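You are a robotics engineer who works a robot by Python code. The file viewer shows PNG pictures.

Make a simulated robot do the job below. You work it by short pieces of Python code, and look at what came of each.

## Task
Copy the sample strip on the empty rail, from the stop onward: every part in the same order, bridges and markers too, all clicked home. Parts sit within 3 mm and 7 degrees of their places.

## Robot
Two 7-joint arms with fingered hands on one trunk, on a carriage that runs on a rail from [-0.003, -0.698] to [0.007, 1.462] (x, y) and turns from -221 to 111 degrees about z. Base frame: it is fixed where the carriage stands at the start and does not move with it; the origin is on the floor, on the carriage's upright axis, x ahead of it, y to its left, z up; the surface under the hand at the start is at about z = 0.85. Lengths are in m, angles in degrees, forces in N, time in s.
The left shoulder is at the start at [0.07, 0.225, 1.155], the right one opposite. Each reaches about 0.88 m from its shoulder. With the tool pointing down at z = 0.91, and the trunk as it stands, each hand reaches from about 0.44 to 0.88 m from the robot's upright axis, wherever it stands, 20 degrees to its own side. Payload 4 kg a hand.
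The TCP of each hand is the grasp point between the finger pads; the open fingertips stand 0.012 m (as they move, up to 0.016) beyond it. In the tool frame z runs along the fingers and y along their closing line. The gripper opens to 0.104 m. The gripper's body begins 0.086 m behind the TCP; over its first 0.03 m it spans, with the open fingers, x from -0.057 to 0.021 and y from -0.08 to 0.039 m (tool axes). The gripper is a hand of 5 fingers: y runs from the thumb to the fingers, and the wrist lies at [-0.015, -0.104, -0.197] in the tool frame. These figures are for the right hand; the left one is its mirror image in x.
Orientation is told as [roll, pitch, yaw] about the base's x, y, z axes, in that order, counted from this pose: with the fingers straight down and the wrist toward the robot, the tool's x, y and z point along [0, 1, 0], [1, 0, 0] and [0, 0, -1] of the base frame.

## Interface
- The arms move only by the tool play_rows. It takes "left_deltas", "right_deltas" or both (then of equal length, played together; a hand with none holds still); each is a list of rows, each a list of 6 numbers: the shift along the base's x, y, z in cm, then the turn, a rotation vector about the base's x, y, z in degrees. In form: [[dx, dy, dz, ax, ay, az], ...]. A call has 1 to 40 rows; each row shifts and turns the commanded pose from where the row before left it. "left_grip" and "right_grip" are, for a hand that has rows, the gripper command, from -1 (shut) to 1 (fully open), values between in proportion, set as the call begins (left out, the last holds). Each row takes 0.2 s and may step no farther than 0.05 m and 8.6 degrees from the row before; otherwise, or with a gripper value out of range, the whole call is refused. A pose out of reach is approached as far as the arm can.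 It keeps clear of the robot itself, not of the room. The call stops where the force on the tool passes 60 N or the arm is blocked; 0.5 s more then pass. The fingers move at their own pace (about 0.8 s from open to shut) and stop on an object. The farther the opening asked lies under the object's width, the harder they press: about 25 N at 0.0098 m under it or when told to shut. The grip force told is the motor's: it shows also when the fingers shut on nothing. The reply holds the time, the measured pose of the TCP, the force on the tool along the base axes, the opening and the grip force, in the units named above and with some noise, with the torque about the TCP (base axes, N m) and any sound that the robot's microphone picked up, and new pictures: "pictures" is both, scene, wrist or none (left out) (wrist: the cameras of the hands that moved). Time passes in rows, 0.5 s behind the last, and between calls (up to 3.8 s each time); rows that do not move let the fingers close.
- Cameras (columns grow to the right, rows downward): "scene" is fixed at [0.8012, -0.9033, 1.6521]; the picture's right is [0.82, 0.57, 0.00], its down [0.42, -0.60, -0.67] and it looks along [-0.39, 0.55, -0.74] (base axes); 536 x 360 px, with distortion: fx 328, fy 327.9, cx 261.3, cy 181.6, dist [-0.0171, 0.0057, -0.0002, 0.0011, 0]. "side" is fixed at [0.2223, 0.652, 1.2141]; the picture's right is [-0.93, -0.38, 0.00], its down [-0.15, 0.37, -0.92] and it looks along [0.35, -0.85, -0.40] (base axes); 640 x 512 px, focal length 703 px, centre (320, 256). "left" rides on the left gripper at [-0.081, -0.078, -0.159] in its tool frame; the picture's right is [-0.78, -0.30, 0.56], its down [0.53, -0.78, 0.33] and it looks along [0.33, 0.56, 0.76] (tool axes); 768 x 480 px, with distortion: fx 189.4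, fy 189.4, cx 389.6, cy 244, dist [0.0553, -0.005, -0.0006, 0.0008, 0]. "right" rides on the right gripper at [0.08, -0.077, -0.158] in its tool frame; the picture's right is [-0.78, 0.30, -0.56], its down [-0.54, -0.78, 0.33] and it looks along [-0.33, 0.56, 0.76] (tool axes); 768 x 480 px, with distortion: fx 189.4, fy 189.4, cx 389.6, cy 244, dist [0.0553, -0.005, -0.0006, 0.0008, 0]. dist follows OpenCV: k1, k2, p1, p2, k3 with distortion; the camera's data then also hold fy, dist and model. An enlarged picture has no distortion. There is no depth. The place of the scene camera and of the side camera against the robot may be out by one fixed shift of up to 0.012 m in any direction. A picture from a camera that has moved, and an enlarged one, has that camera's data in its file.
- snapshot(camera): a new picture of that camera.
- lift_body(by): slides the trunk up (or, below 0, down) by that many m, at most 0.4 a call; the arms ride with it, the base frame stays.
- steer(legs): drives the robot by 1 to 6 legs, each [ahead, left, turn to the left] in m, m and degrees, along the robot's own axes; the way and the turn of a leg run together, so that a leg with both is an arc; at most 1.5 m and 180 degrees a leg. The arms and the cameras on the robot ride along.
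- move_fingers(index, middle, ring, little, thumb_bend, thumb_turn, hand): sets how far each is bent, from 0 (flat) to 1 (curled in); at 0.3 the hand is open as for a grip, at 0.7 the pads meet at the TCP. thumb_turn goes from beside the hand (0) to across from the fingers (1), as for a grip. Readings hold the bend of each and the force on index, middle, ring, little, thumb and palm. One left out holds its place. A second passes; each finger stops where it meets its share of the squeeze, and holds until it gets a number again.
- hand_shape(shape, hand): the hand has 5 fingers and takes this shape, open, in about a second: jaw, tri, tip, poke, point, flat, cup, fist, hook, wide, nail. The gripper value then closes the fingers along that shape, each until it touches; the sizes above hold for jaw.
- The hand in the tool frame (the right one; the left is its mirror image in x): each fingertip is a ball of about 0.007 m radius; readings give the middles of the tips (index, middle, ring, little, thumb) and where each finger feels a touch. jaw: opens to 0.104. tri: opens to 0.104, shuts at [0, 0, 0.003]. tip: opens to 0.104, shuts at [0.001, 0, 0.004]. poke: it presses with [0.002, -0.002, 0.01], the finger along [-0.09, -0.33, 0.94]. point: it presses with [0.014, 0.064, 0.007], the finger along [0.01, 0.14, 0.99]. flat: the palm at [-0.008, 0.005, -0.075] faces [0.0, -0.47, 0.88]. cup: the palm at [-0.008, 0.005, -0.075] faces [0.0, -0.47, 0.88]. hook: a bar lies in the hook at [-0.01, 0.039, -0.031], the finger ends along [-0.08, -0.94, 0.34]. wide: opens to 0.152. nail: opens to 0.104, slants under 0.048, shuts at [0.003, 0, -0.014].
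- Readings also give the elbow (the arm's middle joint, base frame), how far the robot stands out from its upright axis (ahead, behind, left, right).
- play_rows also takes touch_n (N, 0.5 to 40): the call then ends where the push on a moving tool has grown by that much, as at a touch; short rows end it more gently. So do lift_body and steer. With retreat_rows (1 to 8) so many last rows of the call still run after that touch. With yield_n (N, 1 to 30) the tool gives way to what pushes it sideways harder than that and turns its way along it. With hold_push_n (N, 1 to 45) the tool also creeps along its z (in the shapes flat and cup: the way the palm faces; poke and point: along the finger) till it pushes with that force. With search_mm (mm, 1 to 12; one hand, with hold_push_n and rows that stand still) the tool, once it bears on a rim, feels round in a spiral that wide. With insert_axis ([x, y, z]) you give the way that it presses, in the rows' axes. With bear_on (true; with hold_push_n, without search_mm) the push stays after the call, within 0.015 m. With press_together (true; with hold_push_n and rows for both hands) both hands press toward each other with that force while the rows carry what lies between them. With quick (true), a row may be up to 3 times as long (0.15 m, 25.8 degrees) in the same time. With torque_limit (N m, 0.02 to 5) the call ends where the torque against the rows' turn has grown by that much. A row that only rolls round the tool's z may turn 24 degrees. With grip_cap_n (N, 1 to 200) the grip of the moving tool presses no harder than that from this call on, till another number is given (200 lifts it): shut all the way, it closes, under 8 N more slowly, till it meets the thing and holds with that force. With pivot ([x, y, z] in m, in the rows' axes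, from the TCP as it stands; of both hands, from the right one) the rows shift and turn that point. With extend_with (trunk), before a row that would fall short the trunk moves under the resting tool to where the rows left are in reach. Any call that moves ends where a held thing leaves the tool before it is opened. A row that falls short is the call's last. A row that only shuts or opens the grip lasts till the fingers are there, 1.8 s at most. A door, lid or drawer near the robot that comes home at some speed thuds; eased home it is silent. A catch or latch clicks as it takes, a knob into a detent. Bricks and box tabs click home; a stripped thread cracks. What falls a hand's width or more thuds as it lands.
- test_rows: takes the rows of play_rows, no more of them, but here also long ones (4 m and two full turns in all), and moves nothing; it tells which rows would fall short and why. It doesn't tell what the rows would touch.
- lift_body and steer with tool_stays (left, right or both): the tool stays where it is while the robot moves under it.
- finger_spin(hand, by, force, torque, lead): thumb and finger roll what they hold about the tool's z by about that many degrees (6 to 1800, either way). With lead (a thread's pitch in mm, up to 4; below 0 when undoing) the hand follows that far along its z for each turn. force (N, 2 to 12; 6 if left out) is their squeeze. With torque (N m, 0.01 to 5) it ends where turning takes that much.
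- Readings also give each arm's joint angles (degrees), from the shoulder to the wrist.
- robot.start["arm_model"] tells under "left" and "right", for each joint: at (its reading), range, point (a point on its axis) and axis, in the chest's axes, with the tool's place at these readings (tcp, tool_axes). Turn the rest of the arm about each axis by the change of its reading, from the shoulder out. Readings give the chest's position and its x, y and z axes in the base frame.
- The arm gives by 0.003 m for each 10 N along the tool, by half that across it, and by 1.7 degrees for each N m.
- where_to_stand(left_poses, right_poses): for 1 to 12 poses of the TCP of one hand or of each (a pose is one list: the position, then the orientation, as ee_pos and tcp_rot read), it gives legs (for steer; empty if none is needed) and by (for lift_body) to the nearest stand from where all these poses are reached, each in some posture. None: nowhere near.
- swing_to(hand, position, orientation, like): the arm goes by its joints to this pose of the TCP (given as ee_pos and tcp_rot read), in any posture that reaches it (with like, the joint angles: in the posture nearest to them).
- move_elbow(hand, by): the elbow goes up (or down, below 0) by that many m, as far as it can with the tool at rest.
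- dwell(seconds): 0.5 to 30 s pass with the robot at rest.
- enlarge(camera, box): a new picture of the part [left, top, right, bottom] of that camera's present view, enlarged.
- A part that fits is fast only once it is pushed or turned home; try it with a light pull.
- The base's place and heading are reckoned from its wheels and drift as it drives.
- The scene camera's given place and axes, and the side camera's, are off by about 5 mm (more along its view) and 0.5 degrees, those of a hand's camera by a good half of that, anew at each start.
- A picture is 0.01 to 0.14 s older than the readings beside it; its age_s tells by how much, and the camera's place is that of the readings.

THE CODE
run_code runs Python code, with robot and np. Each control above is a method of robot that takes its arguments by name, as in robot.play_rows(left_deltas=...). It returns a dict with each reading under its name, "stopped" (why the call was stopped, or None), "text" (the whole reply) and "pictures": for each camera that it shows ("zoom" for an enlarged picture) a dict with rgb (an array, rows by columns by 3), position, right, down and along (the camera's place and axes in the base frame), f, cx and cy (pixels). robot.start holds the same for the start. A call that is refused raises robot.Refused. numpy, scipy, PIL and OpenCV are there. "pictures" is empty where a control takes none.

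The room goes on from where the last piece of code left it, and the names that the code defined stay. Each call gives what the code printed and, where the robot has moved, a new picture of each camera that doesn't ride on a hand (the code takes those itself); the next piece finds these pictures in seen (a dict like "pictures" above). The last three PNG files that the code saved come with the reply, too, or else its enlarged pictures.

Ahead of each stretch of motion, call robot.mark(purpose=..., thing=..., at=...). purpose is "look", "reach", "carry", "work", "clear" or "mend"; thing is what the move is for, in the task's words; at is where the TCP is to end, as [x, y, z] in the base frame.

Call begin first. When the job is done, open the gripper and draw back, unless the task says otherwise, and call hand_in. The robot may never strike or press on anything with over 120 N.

Request:
begin()

```text
The code runs in /workdir/runs/start0.
time: 0.0
left_ee_pos: [0.5141, -0.0821, 1.1971]
left_tcp_rot: [0.0, 0.0, 0.1]
left_ft_force: [-0.3, 0.1, 0.3]
left_torque: [0.01, 0.03, 0.0]
left_opening: 0.1034
left_gripper_force: 0.1
left_shape: jaw
left_bend: [0.3, 0.3, 0.3, 0.3, 0.3, 0.97]
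left_finger forces: [0.0, 0.0, 0.0, 0.0, 0.0, 0.0]
left_fingertips: [[-0.0062, 0.0581, 0.0027], [0.0112, 0.0597, 0.0043], [0.0283, 0.0599, -0.0006], [0.0432, 0.057, -0.0194], [0.0002, -0.0587, 0.0016]]
left_joint angles: [100.8, 0.2, -59.8, 86.9, 59.1, -115.2, 72.4]
left_elbow: [0.4027, 0.2079, 1.2306]
right_ee_pos: [0.3593, -0.4627, 1.1477]
right_tcp_rot: [0.0, 0.0, 0.0]
right_ft_force: [-0.1, -0.3, 0.1]
right_torque: [0.03, 0.0, 0.03]
right_opening: 0.1033
right_gripper_force: 0.0
right_shape: jaw
right_bend: [0.3, 0.3, 0.3, 0.3, 0.3, 0.97]
right_finger forces: [0.1, 0.0, 0.0, 0.0, 0.1, 0.1]
right_fingertips: [[0.006, 0.0578, 0.003], [-0.0107, 0.059, 0.0044], [-0.0279, 0.0588, -0.0002], [-0.043, 0.0575, -0.019], [0.0008, -0.059, 0.0026]]
right_joint angles: [47.7, 126.1, -30.5, 119.8, 116.2, -60.1, 9.4]
right_elbow: [-0.0635, -0.5077, 1.2969]
trunk travel left (down, up): [-0.65, 0.29]
robot x, y, heading: [0.0036, -0.0002, -0.1]
stands out: [0.591, 0.228, 1.683, 0.918]
chest position: [-0.0, -0.0004, 1.1549]
chest axes: [[1.0, 0.0, 0.0], [0.0, 1.0, 0.0], [0.0, 0.0, 1.0]]
at 0 s; pictures: scene, side
```

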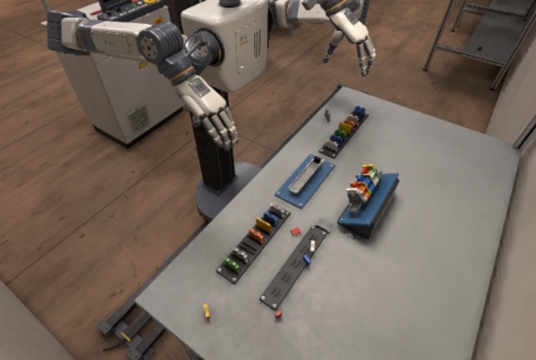

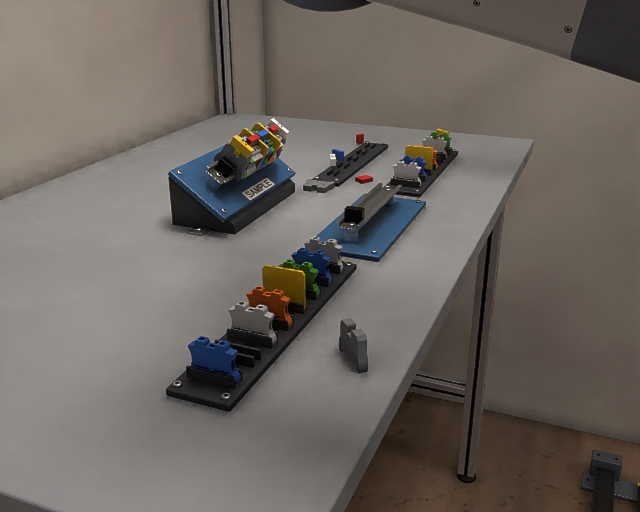

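```python
from PIL import Image
import cv2, json
def save(p,name):
    Image.fromarray(p['rgb']).save(name)
print(robot.start.keys())
for k,v in robot.start['pictures'].items():
    print(k,{a:b for a,b in v.items() if a!='rgb'})
r=robot.enlarge(camera='side',box=[190,105,310,201]); z1=r['pictures']['zoom']; save(z1,'a.png'); print({a:b for a,b in z1.items() if a!='rgb'}, z1['rgb'].shape)
r=robot.enlarge(camera='scene',box=[325,150,415,240]); z2=r['pictures']['zoom']; save(z2,'b.png'); print(z2['rgb'].shape)
r=robot.enlarge(camera='side',box=[290,110,470,260]); z3=r['pictures']['zoom']; save(z3,'c.png')
print(robot.start['arm_model'])
```

```text
dict_keys(['stopped', 'text', 'time', 'left_ee_pos', 'left_tcp_rot', 'left_ft_force', 'left_torque', 'left_opening', 'left_gripper_force', 'left_shape', 'left_bend', 'left_finger forces', 'left_fingertips', 'left_joint angles', 'left_elbow', 'right_ee_pos', 'right_tcp_rot', 'right_ft_force', 'right_torque', 'right_opening', 'right_gripper_force', 'right_shape', 'right_bend', 'right_finger forces', 'right_fingertips', 'right_joint angles', 'right_elbow', 'trunk travel left (down, up)', 'robot x, y, heading', 'stands out', 'chest position', 'chest axes', 'pictures', 'arm_model'])
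scene {'position': array([ 0.8012, -0.9033,  1.6521]), 'right': array([0.8195, 0.5731, 0.    ]), 'down': array([ 0.423 , -0.605 , -0.6746]), 'along': array([-0.3866,  0.5528, -0.7382]), 'f': 328.0, 'cx': 261.3, 'cy': 181.6, 'fy': 327.9, 'dist': array([-0.0171,  0.0057, -0.0002,  0.0011,  0.    ]), 'model': 'radial', 'age_s': 0.074}
right {'position': array([ 0.2809, -0.3815,  1.3046]), 'right': array([ 0.2982, -0.7756,  0.5562]), 'down': array([-0.777 , -0.5357, -0.3304]), 'along': array([ 0.5543, -0.3338, -0.7624]), 'f': 189.4, 'cx': 389.6, 'cy': 244.0, 'fy': 189.4, 'dist': array([ 0.0553, -0.005 , -0.0006,  0.0008,  0.    ]), 'model': 'radial', 'age_s': 0.016}
left {'position': array([ 0.4363, -0.1597,  1.3547]), 'right': array([-0.2958, -0.7763, -0.5566]), 'down': array([-0.7776,  0.5341, -0.3319]), 'along': array([ 0.5549,  0.3346, -0.7617]), 'f': 189.4, 'cx': 389.6, 'cy': 244.0, 'fy': 189.4, 'dist': array([ 0.0553, -0.005 , -0.0006,  0.0008,  0.    ]), 'model': 'radial', 'age_s': 0.016}
side {'position': array([0.2223, 0.652 , 1.2141]), 'right': array([-0.925 , -0.3801,  0.    ]), 'down': array([-0.1504,  0.3661, -0.9183]), 'along': array([ 0.349 , -0.8494, -0.3958]), 'f': 703.4, 'cx': 320.0, 'cy': 256.0, 'age_s': 0.068}
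{'position': array([0.2223, 0.652 , 1.2141]), 'right': array([-0.925 , -0.3801,  0.    ]), 'down': array([-0.1504,  0.3661, -0.9183]), 'along': array([ 0.349 , -0.8494, -0.3958]), 'f': 3751.2, 'cx': 693.3, 'cy': 805.3, 'age_s': 0.068} (512, 640, 3)
(357, 536, 3)
{'left': {'at': [100.8, 0.23, -59.78, 86.87, 59.05, -115.17, 72.39], 'range': [[-66.0, 170.0], [-23.0, 147.0], [-147.0, 147.0], [2.0, 144.0], [-164.0, 164.0], [-115.0, 115.0], [-172.0, 172.0]], 'point': [[0.07, 0.155, 0.0], [0.07, 0.225, 0.0], [0.1702, 0.2254, 0.0191], [0.4021, 0.2091, 0.0736], [0.418, 0.1218, 0.1285], [0.41, -0.0659, 0.2383], [0.4431, -0.0659, 0.1943]], 'axis': [[0.0, -1.0, 0.0], [-0.1874, 0.0, 0.9823], [-0.9823, -0.004, -0.1874], [0.164, -0.5033, -0.8484], [0.0371, 0.8626, -0.5045], [-0.7611, -0.3028, -0.5736], [-0.6018, 0.0, 0.7986]], 'slides': [False, False, False, False, False, False, False], 'tcp': [0.5144, -0.0809, 0.041], 'tool_axes': [[-0.0002, 1.0, -0.0001], [1.0, 0.0002, 0.0], [0.0, -0.0001, -1.0]]}, 'right': {'at': [47.68, 126.12, -30.48, 119.79, 116.2, -60.09, 9.39], 'range': [[-66.0, 170.0], [-23.0, 147.0], [-147.0, 147.0], [2.0, 144.0], [-164.0, 164.0], [-115.0, 115.0], [-172.0, 172.0]], 'point': [[0.07, -0.155, 0.0], [0.07, -0.225, 0.0], [0.0255, -0.3074, 0.0405], [-0.0606, -0.5056, 0.1422], [0.0413, -0.5081, 0.1646], [0.2552, -0.4773, 0.1899], [0.2883, -0.4772, 0.1459]], 'axis': [[0.0, -1.0, 0.0], [-0.6733, 0.0, -0.7394], [-0.4358, -0.8078, 0.3969], [-0.1731, 0.508, 0.8438], [0.983, 0.1418, 0.1164], [0.1307, -0.9866, 0.0975], [0.6017, 0.0008, -0.7987]], 'slides': [False, False, False, False, False, False, False], 'tcp': [0.3596, -0.4621, -0.0074], 'tool_axes': [[-0.0005, 1.0, 0.0006], [1.0, 0.0005, -0.0001], [-0.0001, 0.0006, -1.0]]}}
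at 0 s; pictures: a.png, b.png, c.png
```

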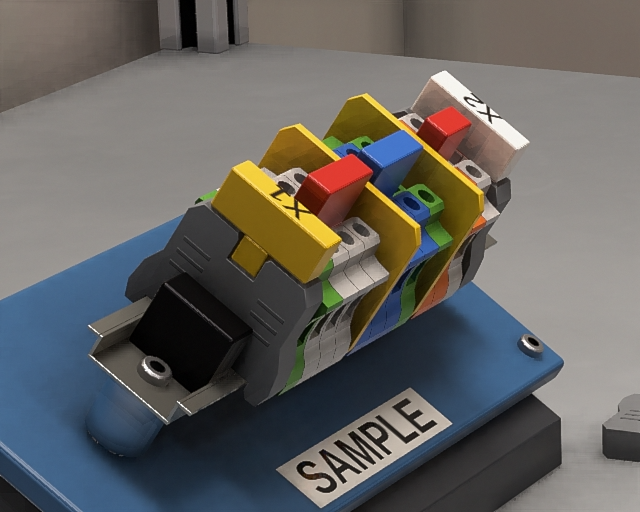

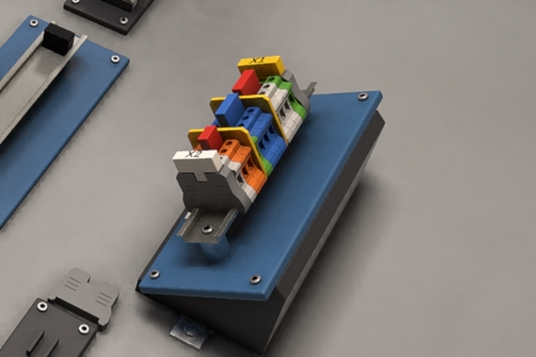

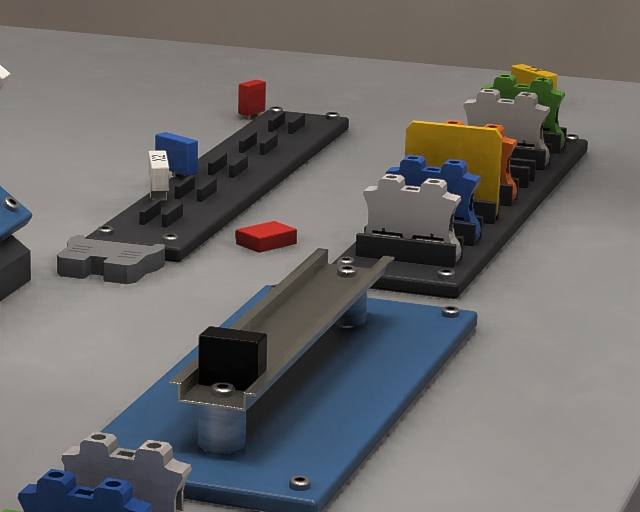

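```python
def zoom(cam,box,name,scale=1):
    r=robot.enlarge(camera=cam,box=box); z=r['pictures']['zoom']
    im=Image.fromarray(z['rgb'])
    if scale!=1: im=im.resize((int(im.width*scale),int(im.height*scale)),Image.LANCZOS)
    im.save(name); return z
zA=zoom('scene',[338,158,398,218],'a.png',2)
zB=zoom('side',[205,112,295,192],'b.png',2)
print(zA['rgb'].shape,zB['rgb'].shape, zA['f'],zB['f'])
zC=zoom('right',[300,130,480,260],'c.png',1)
```

```text
(357, 536, 3) (512, 640, 3) 1950.1 4501.5
at 0 s; pictures: a.png, b.png, c.png
```

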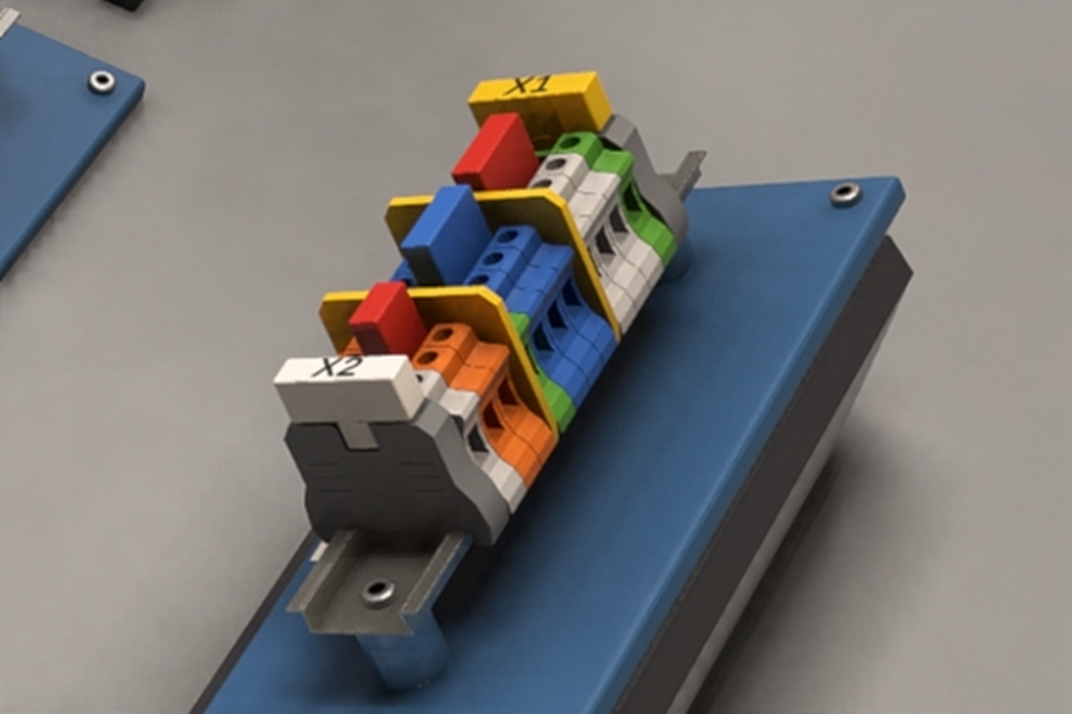

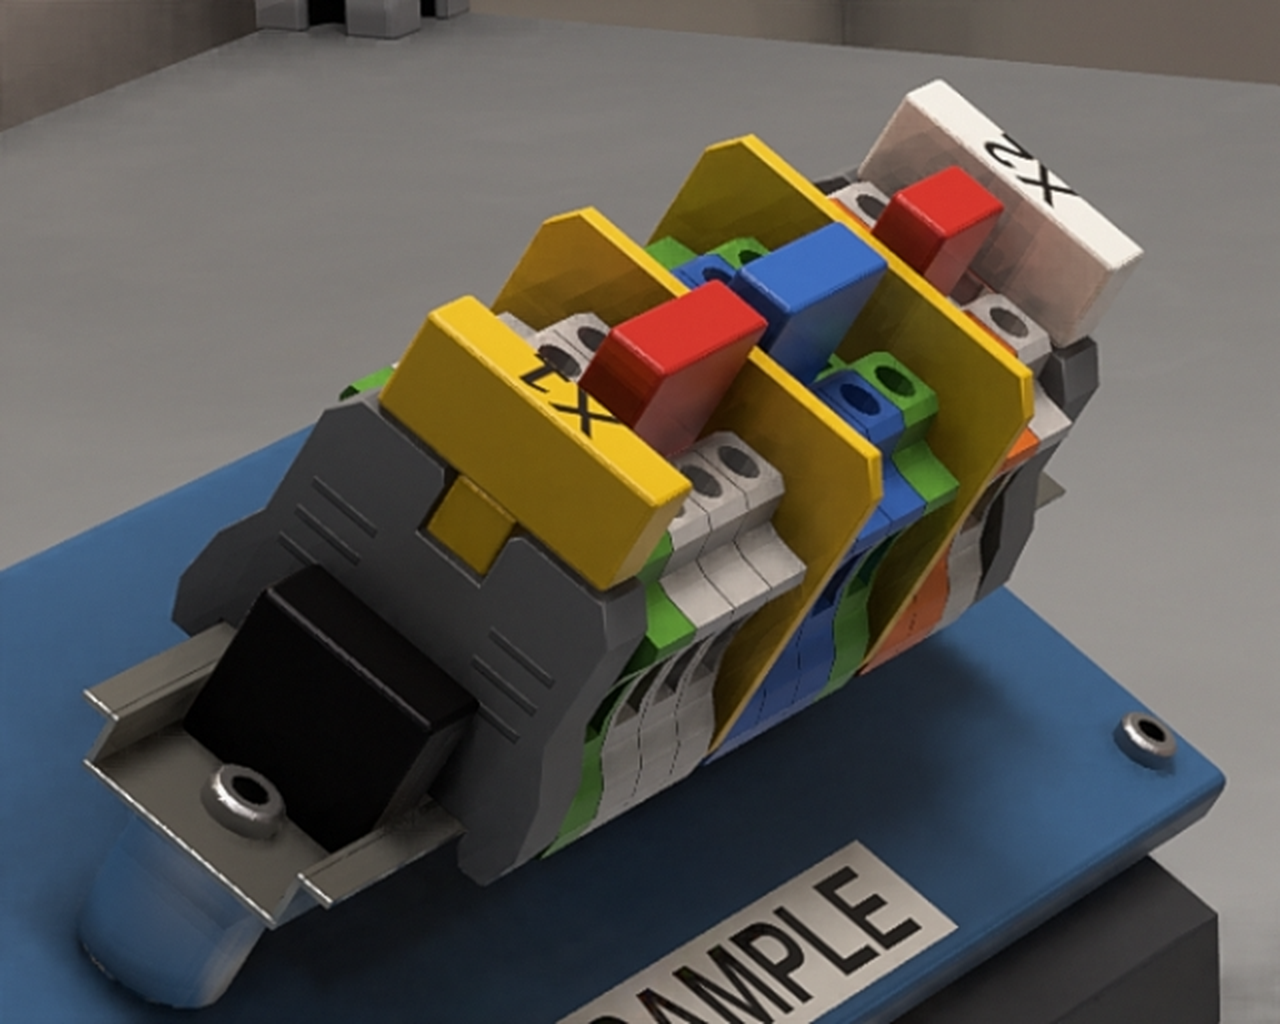

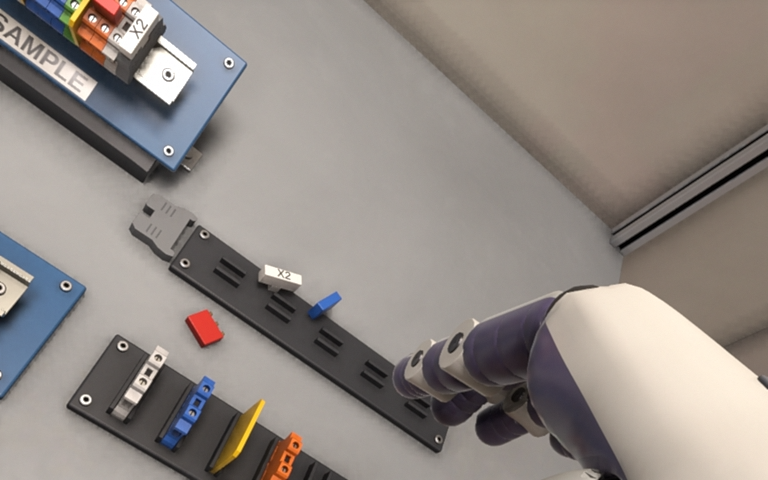

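```python
pl=robot.snapshot(camera='left')['pictures']['left']; pr=robot.snapshot(camera='right')['pictures']['right']
Image.fromarray(pl['rgb']).resize((1536,960),Image.LANCZOS).save('a.png')
Image.fromarray(pr['rgb']).resize((1536,960),Image.LANCZOS).save('b.png')
```

```text
at 0 s; pictures: a.png, b.png
```

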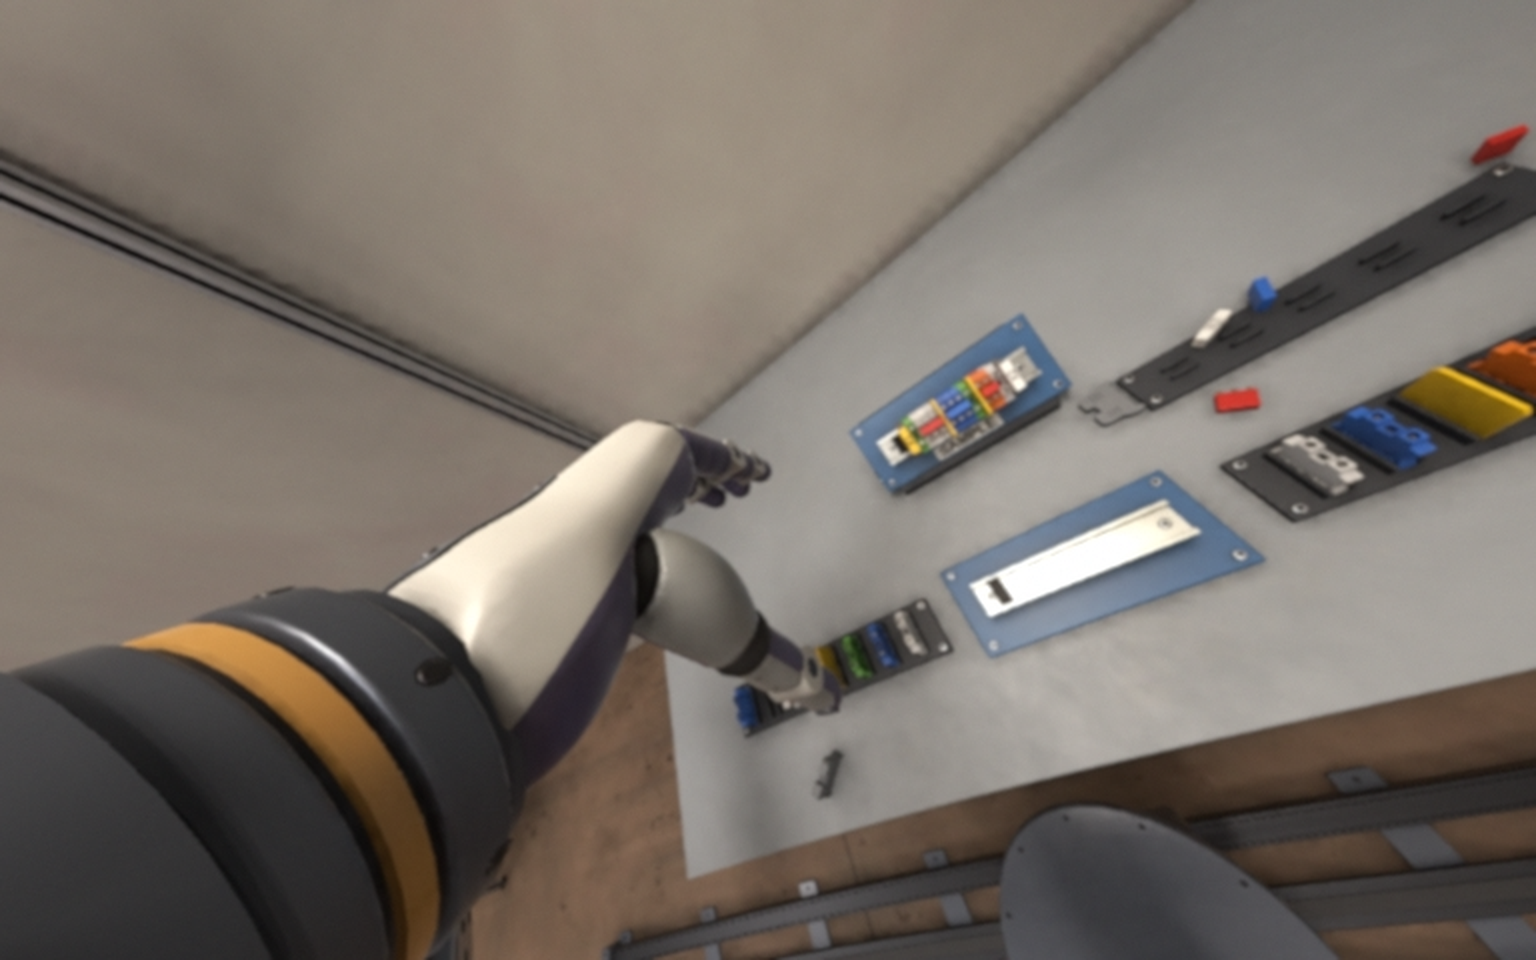

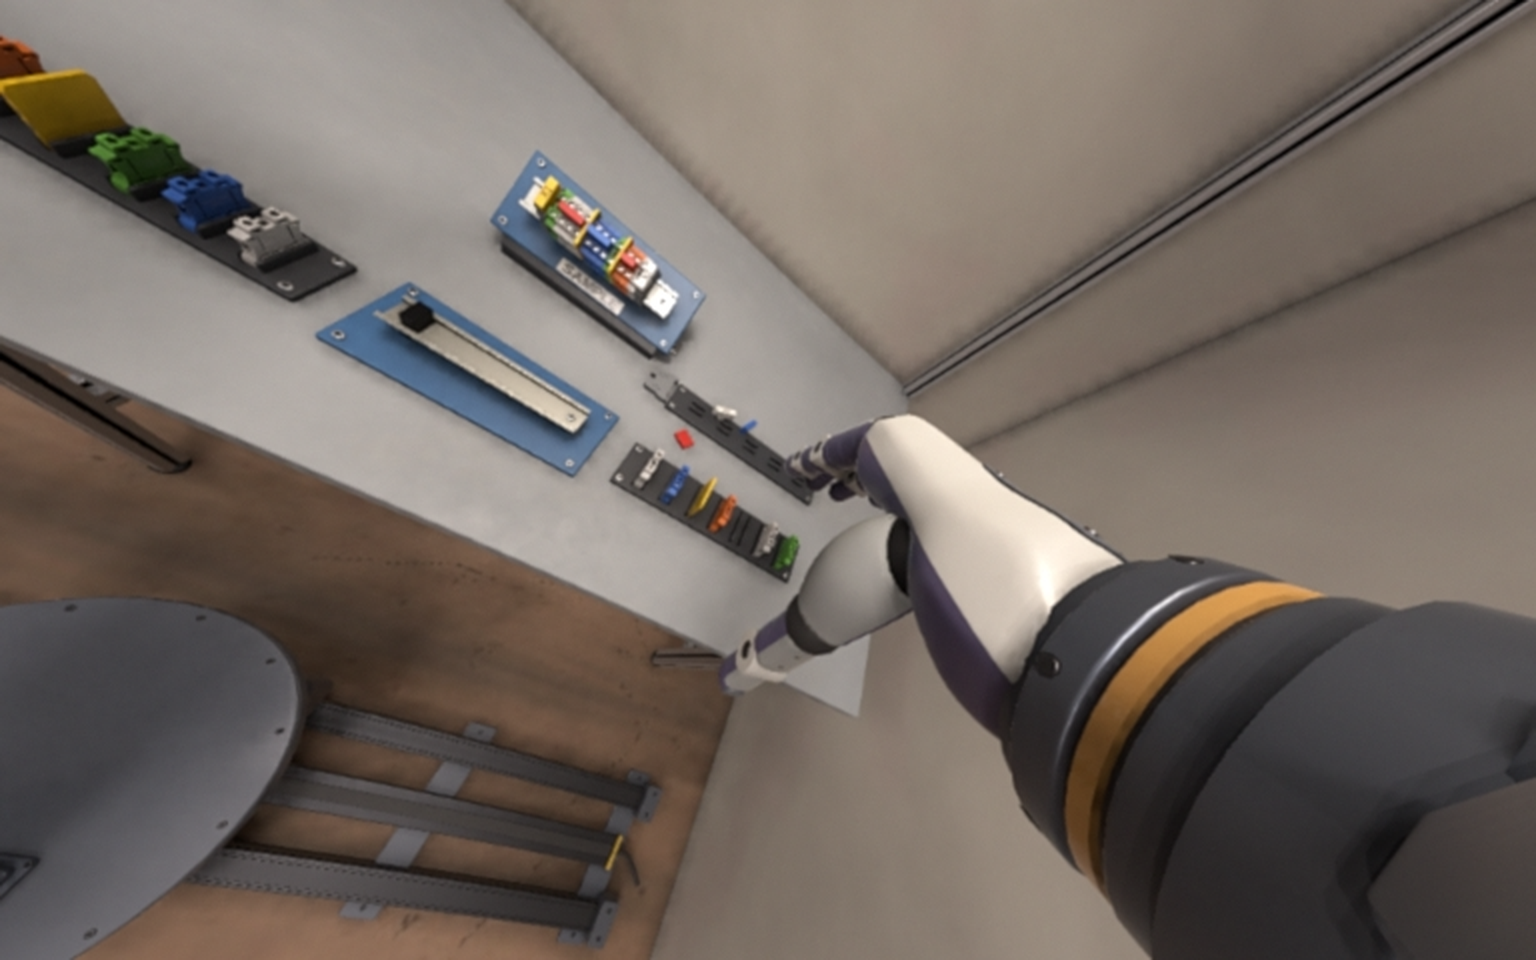

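```python
zL=zoom('left',[425,160,535,240],'a.png',2)
zR=zoom('right',[245,70,355,170],'b.png',2)
print(zL['rgb'].shape, zL['f'], zR['f'])
```

```text
(480, 768, 3) 1149.3 952.8
at 0 s; pictures: a.png, b.png
```

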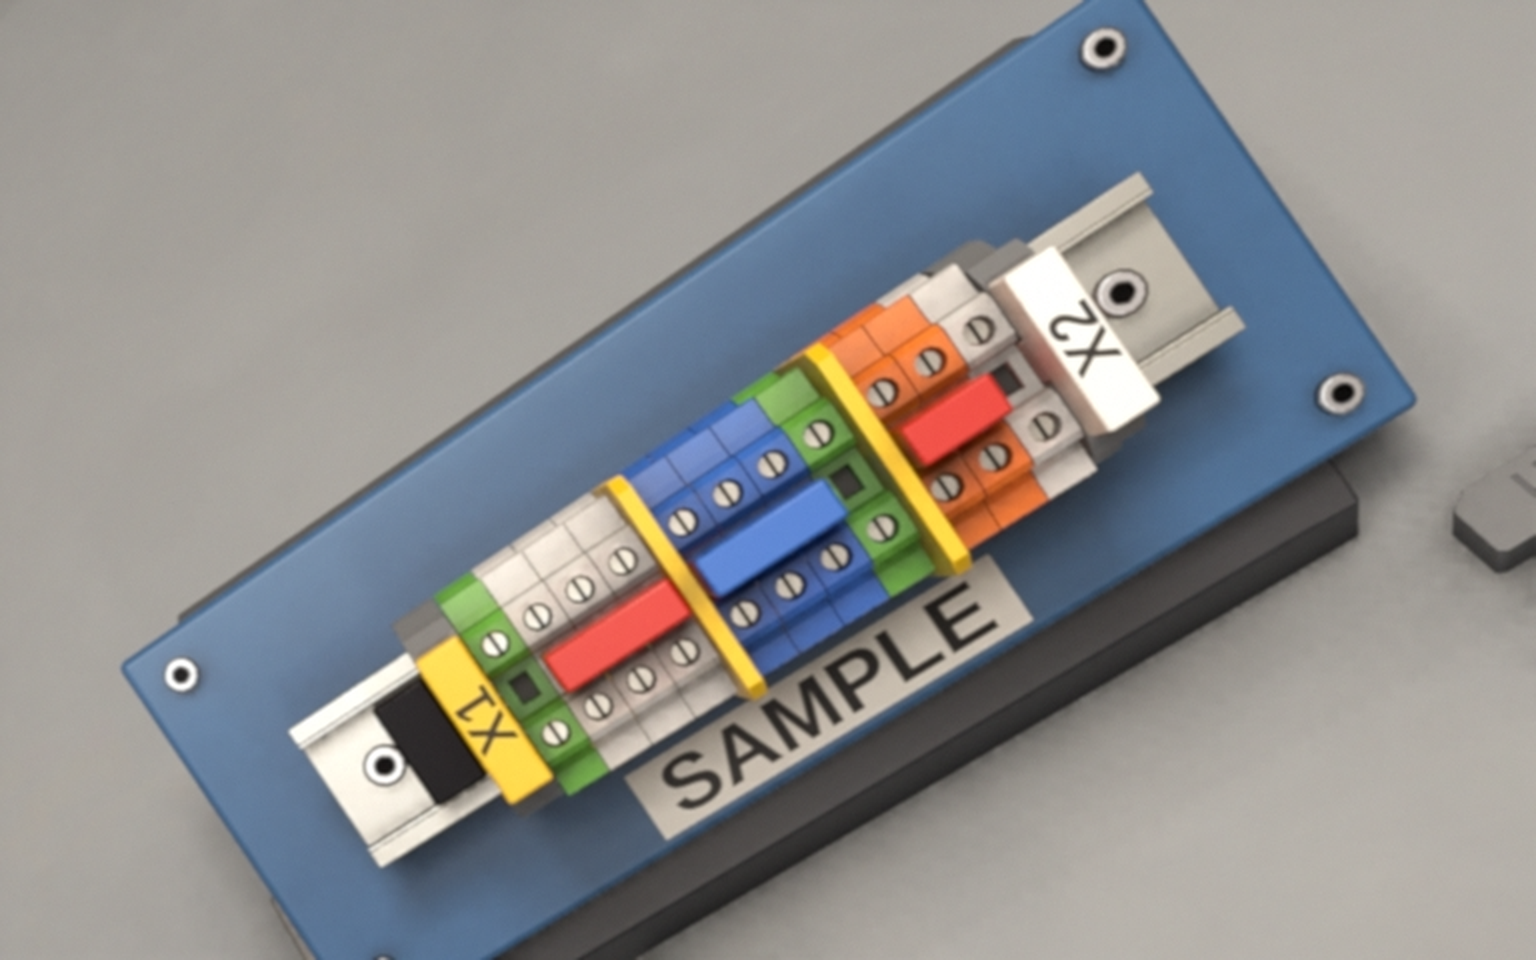

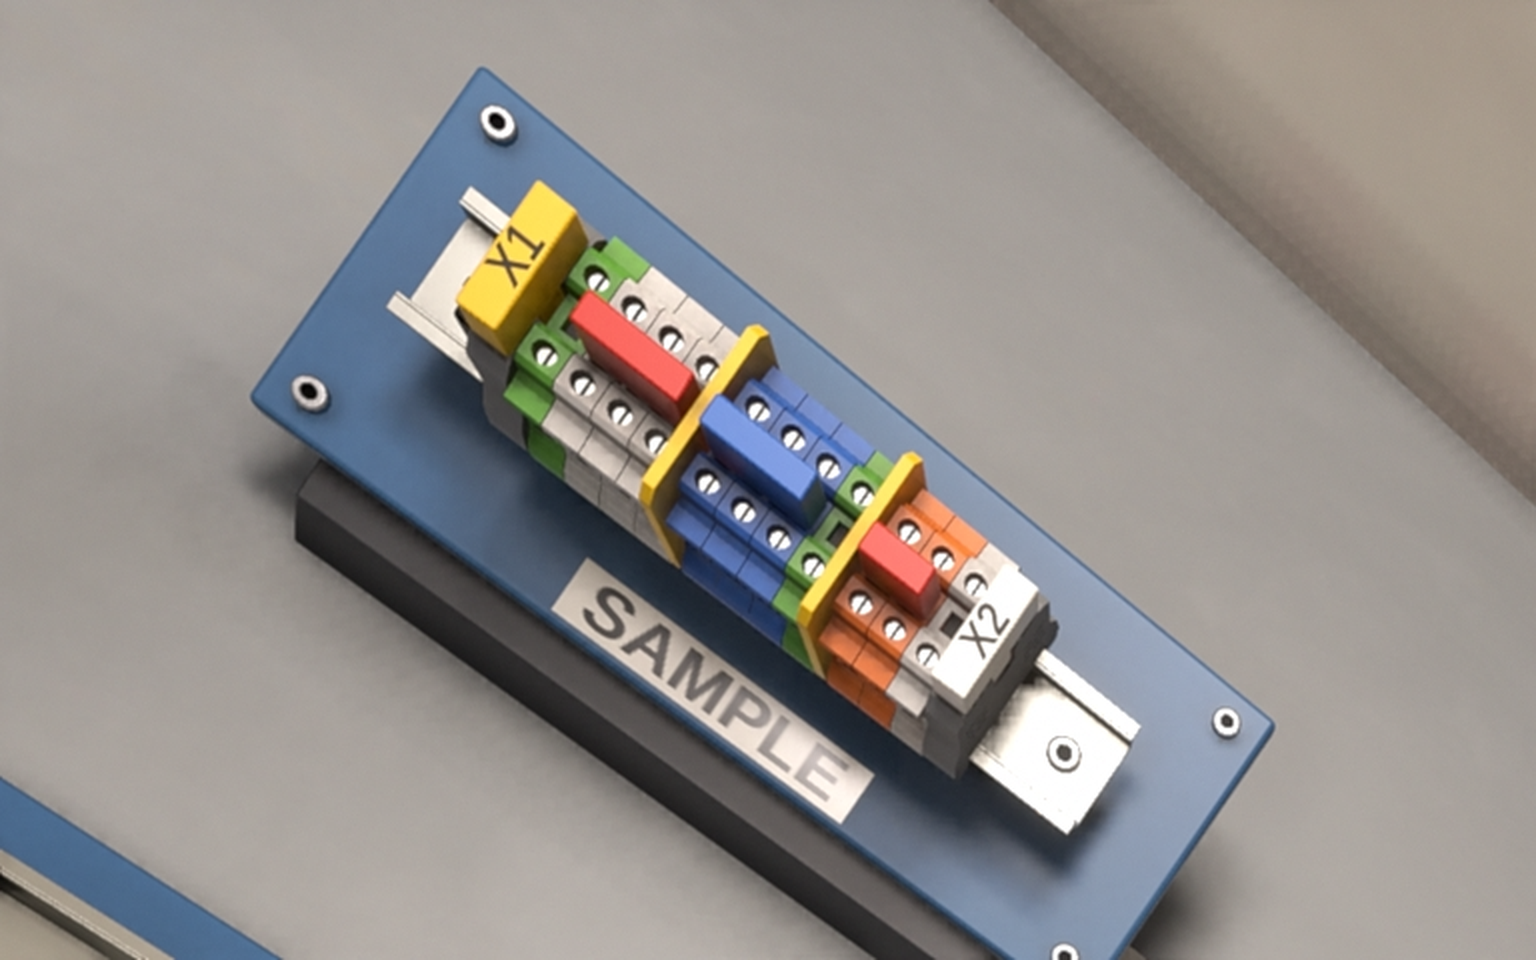

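```python
z=zoom('side',[160,225,380,415],'a.png',2)
z=zoom('scene',[190,195,340,330],'b.png',2.5)
z=zoom('scene',[270,95,380,215],'c.png',2.5)
```

```text
at 0 s; pictures: a.png, b.png, c.png
```

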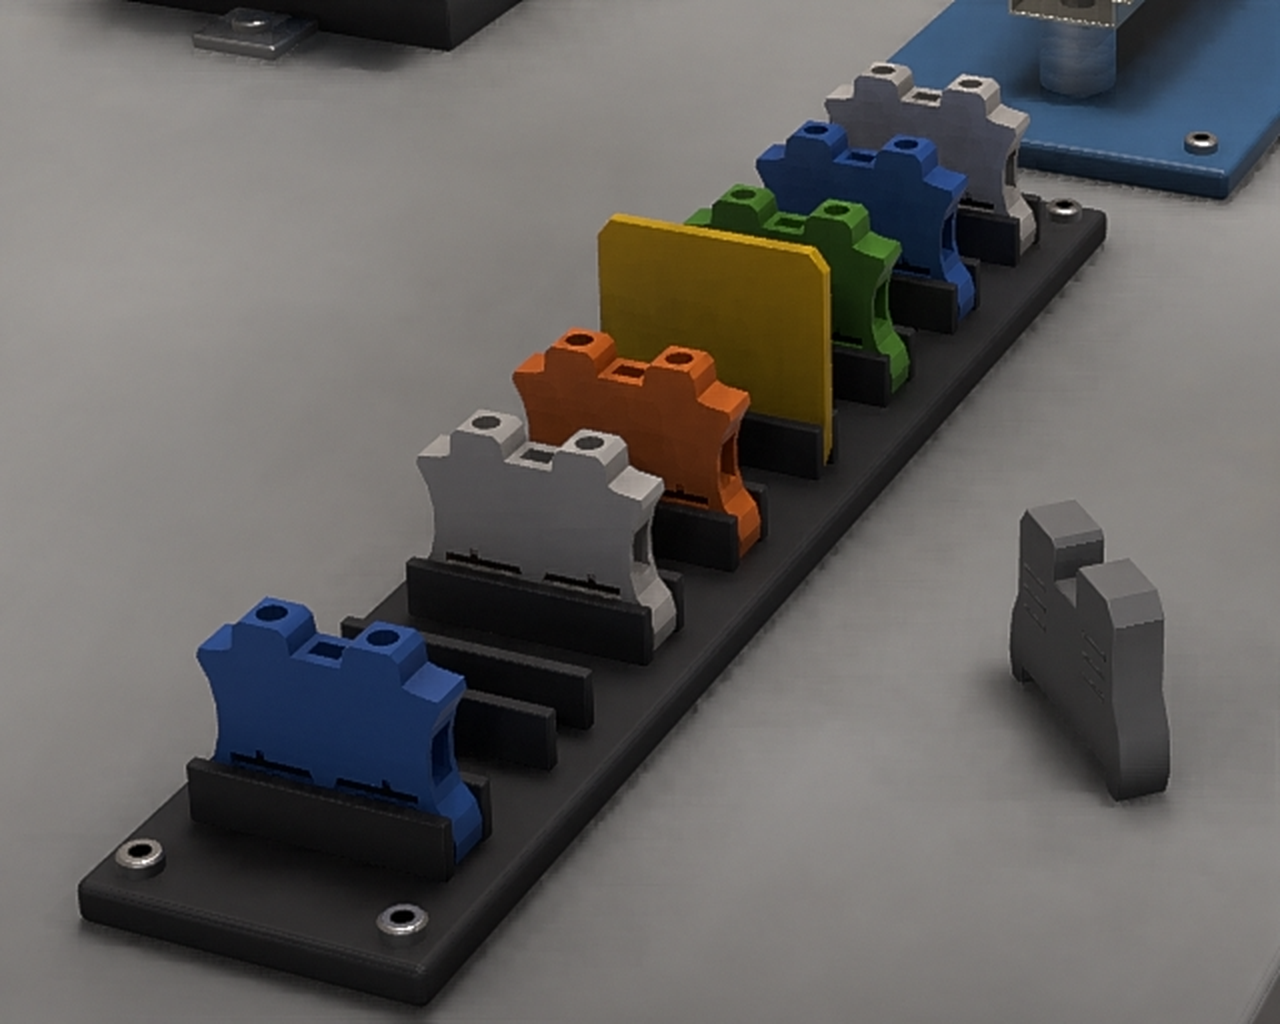

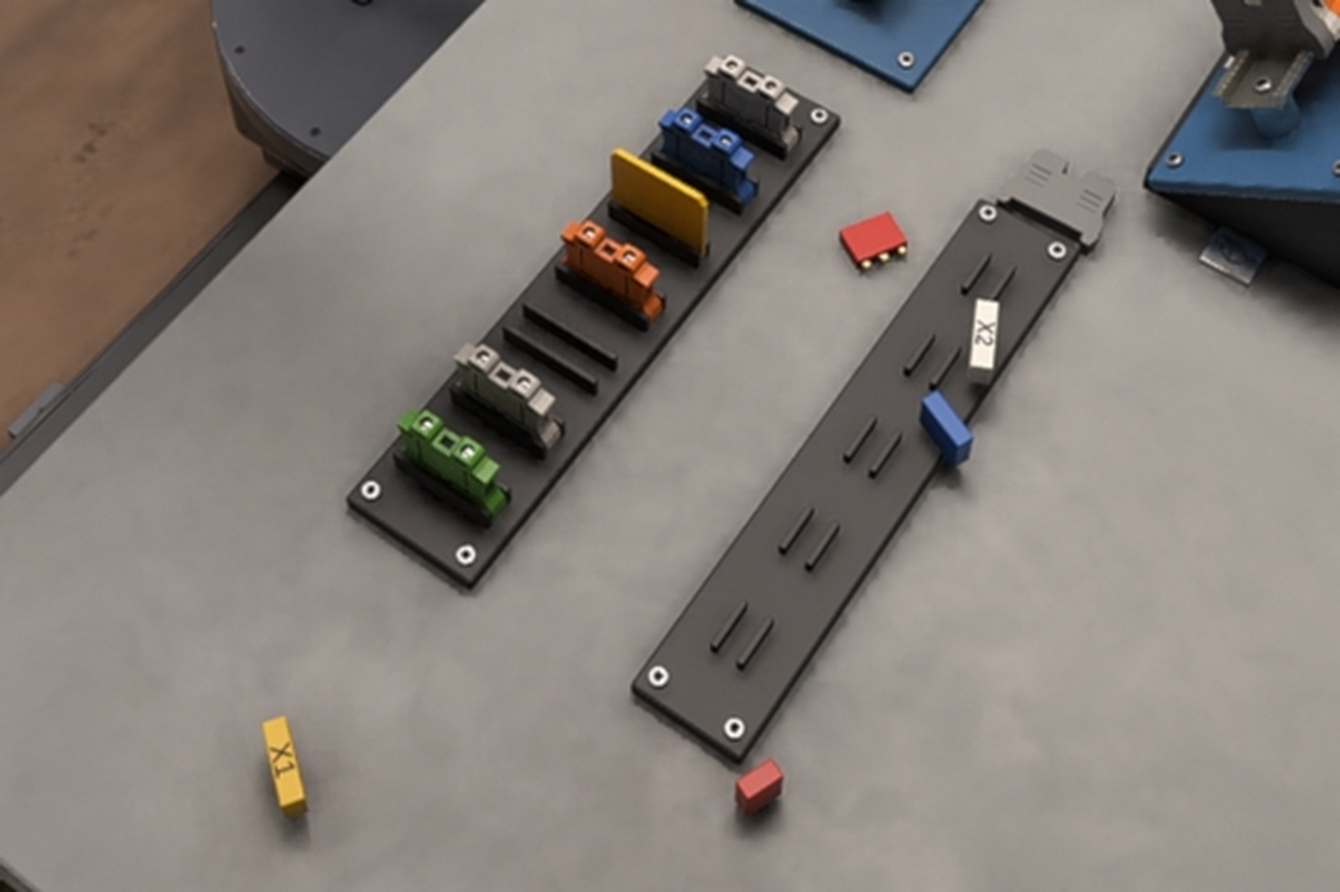

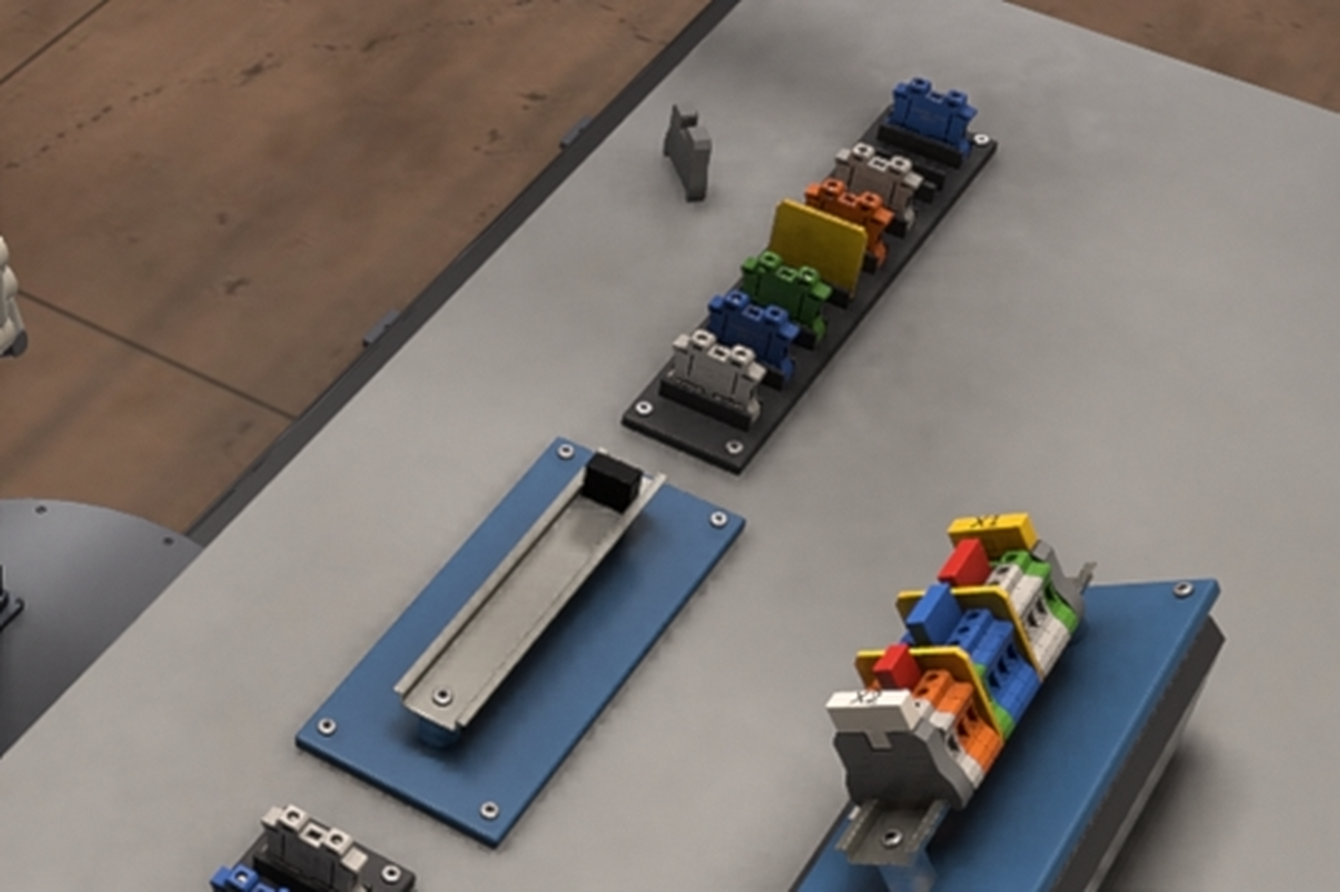

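```python
import pickle, os
from scipy.spatial.transform import Rotation as Rot
from scipy.optimize import least_squares
np.set_printoptions(precision=4,suppress=True,linewidth=150)
def Rc(c): return np.array([c['right'],c['down'],c['along']]).T
def proj(c,P):
    P=np.atleast_2d(np.asarray(P,float)); q=(P-c['position'])@Rc(c)
    x=q[:,0]/q[:,2]; y=q[:,1]/q[:,2]
    if 'dist' in c and c['dist'] is not None:
        k1,k2,p1,p2,k3=c['dist']; r2=x*x+y*y; s=1+k1*r2+k2*r2*r2+k3*r2**3
        x,y=x*s+2*p1*x*y+p2*(r2+2*x*x), y*s+p1*(r2+2*y*y)+2*p2*x*y
    return np.c_[c['f']*x+c['cx'],c.get('fy',c['f'])*y+c['cy']]
def ray(c,uv):
    x=(uv[0]-c['cx'])/c['f']; y=(uv[1]-c['cy'])/c.get('fy',c['f'])
    if 'dist' in c and c['dist'] is not None:
        K=np.eye(3); x,y=cv2.undistortPointsIter(np.array([[[x,y]]],float),K,np.array(c['dist'],float),None,None,(3,100,1e-10))[0,0]
    d=Rc(c)@np.array([x,y,1.]); return d/np.linalg.norm(d)
def onz(c,uv,z):
    d=ray(c,uv); return c['position']+d*(z-c['position'][2])/d[2]
def tri(obs):
    A=np.zeros((3,3)); b=np.zeros(3)
    for c,uv in obs:
        d=ray(c,uv); M=np.eye(3)-np.outer(d,d); A+=M; b+=M@c['position']
    return np.linalg.solve(A,b)
S0=robot.start['pictures']
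sc=S0['scene']
for n,uv in dict(railstop=(318,162),railend=(292,190),X1=(207,311),red2=(279,314),red3=(295,231),clampflat=(325,223),X2=(312,245),blueb=(308,259),clampst=(327,116),rackL0=(331,146),rackL7=(359,111),rackR0=(277,211),rackR6=(232,264),sample=(365,187)).items():
    print(n,onz(sc,uv,0.87))
print(robot.start['text'])
```

```text
railstop [ 0.4984 -0.1322  0.87  ]
railend [ 0.4916 -0.2915  0.87  ]
X1 [ 0.5247 -0.7338  0.87  ]
red2 [ 0.6689 -0.6414  0.87  ]
red3 [ 0.579  -0.4186  0.87  ]
clampflat [ 0.636  -0.3451  0.87  ]
X2 [ 0.6409 -0.4313  0.87  ]
blueb [ 0.6532 -0.4751  0.87  ]
clampst [0.403  0.1195 0.87  ]
rackL0 [ 0.4973 -0.0325  0.87  ]
rackL7 [0.4932 0.2236 0.87  ]
rackR0 [ 0.4982 -0.3883  0.87  ]
rackR6 [ 0.4967 -0.6025  0.87  ]
sample [ 0.6756 -0.1475  0.87  ]
time: 0.0
left_ee_pos: [0.5141, -0.0821, 1.1971]
left_tcp_rot: [0.0, 0.0, 0.1]
left_ft_force: [-0.3, 0.1, 0.3]
left_torque: [0.01, 0.03, 0.0]
left_opening: 0.1034
left_gripper_force: 0.1
left_shape: jaw
left_bend: [0.3, 0.3, 0.3, 0.3, 0.3, 0.97]
left_finger forces: [0.0, 0.0, 0.0, 0.0, 0.0, 0.0]
left_fingertips: [[-0.0062, 0.0581, 0.0027], [0.0112, 0.0597, 0.0043], [0.0283, 0.0599, -0.0006], [0.0432, 0.057, -0.0194], [0.0002, -0.0587, 0.0016]]
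left_joint angles: [100.8, 0.2, -59.8, 86.9, 59.1, -115.2, 72.4]
left_elbow: [0.4027, 0.2079, 1.2306]
right_ee_pos: [0.3593, -0.4627, 1.1477]
right_tcp_rot: [0.0, 0.0, 0.0]
right_ft_force: [-0.1, -0.3, 0.1]
right_torque: [0.03, 0.0, 0.03]
right_opening: 0.1033
right_gripper_force: 0.0
right_shape: jaw
right_bend: [0.3, 0.3, 0.3, 0.3, 0.3, 0.97]
right_finger forces: [0.1, 0.0, 0.0, 0.0, 0.1, 0.1]
right_fingertips: [[0.006, 0.0578, 0.003], [-0.0107, 0.059, 0.0044], [-0.0279, 0.0588, -0.0002], [-0.043, 0.0575, -0.019], [0.0008, -0.059, 0.0026]]
right_joint angles: [47.7, 126.1, -30.5, 119.8, 116.2, -60.1, 9.4]
right_elbow: [-0.0635, -0.5077, 1.2969]
trunk travel left (down, up): [-0.65, 0.29]
robot x, y, heading: [0.0036, -0.0002, -0.1]
stands out: [0.591, 0.228, 1.683, 0.918]
chest position: [-0.0, -0.0004, 1.1549]
chest axes: [[1.0, 0.0, 0.0], [0.0, 1.0, 0.0], [0.0, 0.0, 1.0]]
at 0 s; pictures: none, as the robot has not moved
```

```python
from PIL import ImageDraw
SIZE={'scene':(536,360),'side':(640,512),'left':(768,480),'right':(768,480)}
def meta(c): return {k:v for k,v in c.items() if k!='rgb'}
def zoom_at(cam,base,P,mag=6):
    # enlarged picture centred on the point P
    uv=proj(base,P)[0]; W,H=SIZE[cam]; w,h=W/mag/2,H/mag/2
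    u=min(max(uv[0],w),W-w); v=min(max(uv[1],h),H-h)
    return robot.enlarge(camera=cam,box=[float(u-w),float(v-h),float(u+w),float(v+h)])['pictures']['zoom']
def crop(c,uv,hw,s):
    M=np.array([[s,0,hw*s-uv[0]*s],[0,s,hw*s-uv[1]*s]],float)
    return cv2.warpAffine(c['rgb'],M,(int(2*hw*s),int(2*hw*s)),flags=cv2.INTER_CUBIC)
def montage(ims,labels,cols,name):
    h,w=ims[0].shape[:2]; rows=(len(ims)+cols-1)//cols
    M=Image.new('RGB',(cols*w,rows*h)); d=ImageDraw.Draw(M)
    for i,(im,l) in enumerate(zip(ims,labels)):
        M.paste(Image.fromarray(im),((i%cols)*w,(i//cols)*h)); d.text(((i%cols)*w+2,(i//cols)*h+2),l,fill=(255,255,0))
    M.save(name)
zb=robot.enlarge(camera='scene',box=[190,195,340,330])['pictures']['zoom']
zc=robot.enlarge(camera='scene',box=[270,95,380,215])['pictures']['zoom']
scr={}
for n,uv in dict(R1=(819,116),R2=(371,489),R3=(465,553),S0=(988,212),S1=(1057,249),S2=(658,676),S3=(734,727)).items():
    scr[n]=onz(zb,np.array(uv)/2.5,0.858)
for n,uv in dict(L0=(644,408),L1=(734,446),L3=(981,139),B0=(566,451),B1=(718,519),B2=(326,726),B3=(489,809)).items():
    scr[n]=onz(zc,np.array(uv)/2.5,0.858)
scr['R0']=scr['R1']+scr['R2']-scr['R3']; scr['L2']=scr['L0']+scr['L3']-scr['L1']
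scr['T1']=onz(zc,np.array((442,694))/2.5,0.875)
for k,v in scr.items(): print(k,v)
Z={}
for cam in ['scene','side','left','right']:
    for k,P in scr.items():
        uv=proj(S0[cam],P)[0]; W,H=SIZE[cam]
        if 0<uv[0]<W and 0<uv[1]<H: Z[cam,k]=zoom_at(cam,S0[cam],P)
for cams,name in ((['scene','side'],'a.png'),(['left','right'],'b.png')):
    ims=[];lab=[]
    for (cam,k),c in Z.items():
        if cam in cams:
            ims.append(crop(c,proj(c,scr[k])[0],80 if cam=='side' else 40,1 if cam=='side' else 2)); lab.append(cam+' '+k)
    montage(ims,lab,9,name)
```

```text
R1 [ 0.5231 -0.3674  0.858 ]
R2 [ 0.4745 -0.6286  0.858 ]
R3 [ 0.5223 -0.6285  0.858 ]
S0 [ 0.6123 -0.3695  0.858 ]
S1 [ 0.6464 -0.3694  0.858 ]
S2 [ 0.6124 -0.6257  0.858 ]
S3 [ 0.6465 -0.6254  0.858 ]
L0 [ 0.4743 -0.0572  0.858 ]
L1 [ 0.5221 -0.0566  0.858 ]
L3 [0.522 0.242 0.858]
B0 [ 0.4582 -0.1056  0.858 ]
B1 [ 0.5384 -0.1057  0.858 ]
B2 [ 0.4581 -0.3157  0.858 ]
B3 [ 0.5383 -0.3149  0.858 ]
R0 [ 0.4753 -0.3674  0.858 ]
L2 [0.4741 0.2414 0.858 ]
T1 [ 0.496  -0.2851  0.875 ]
at 0 s; pictures: a.png, b.png
```

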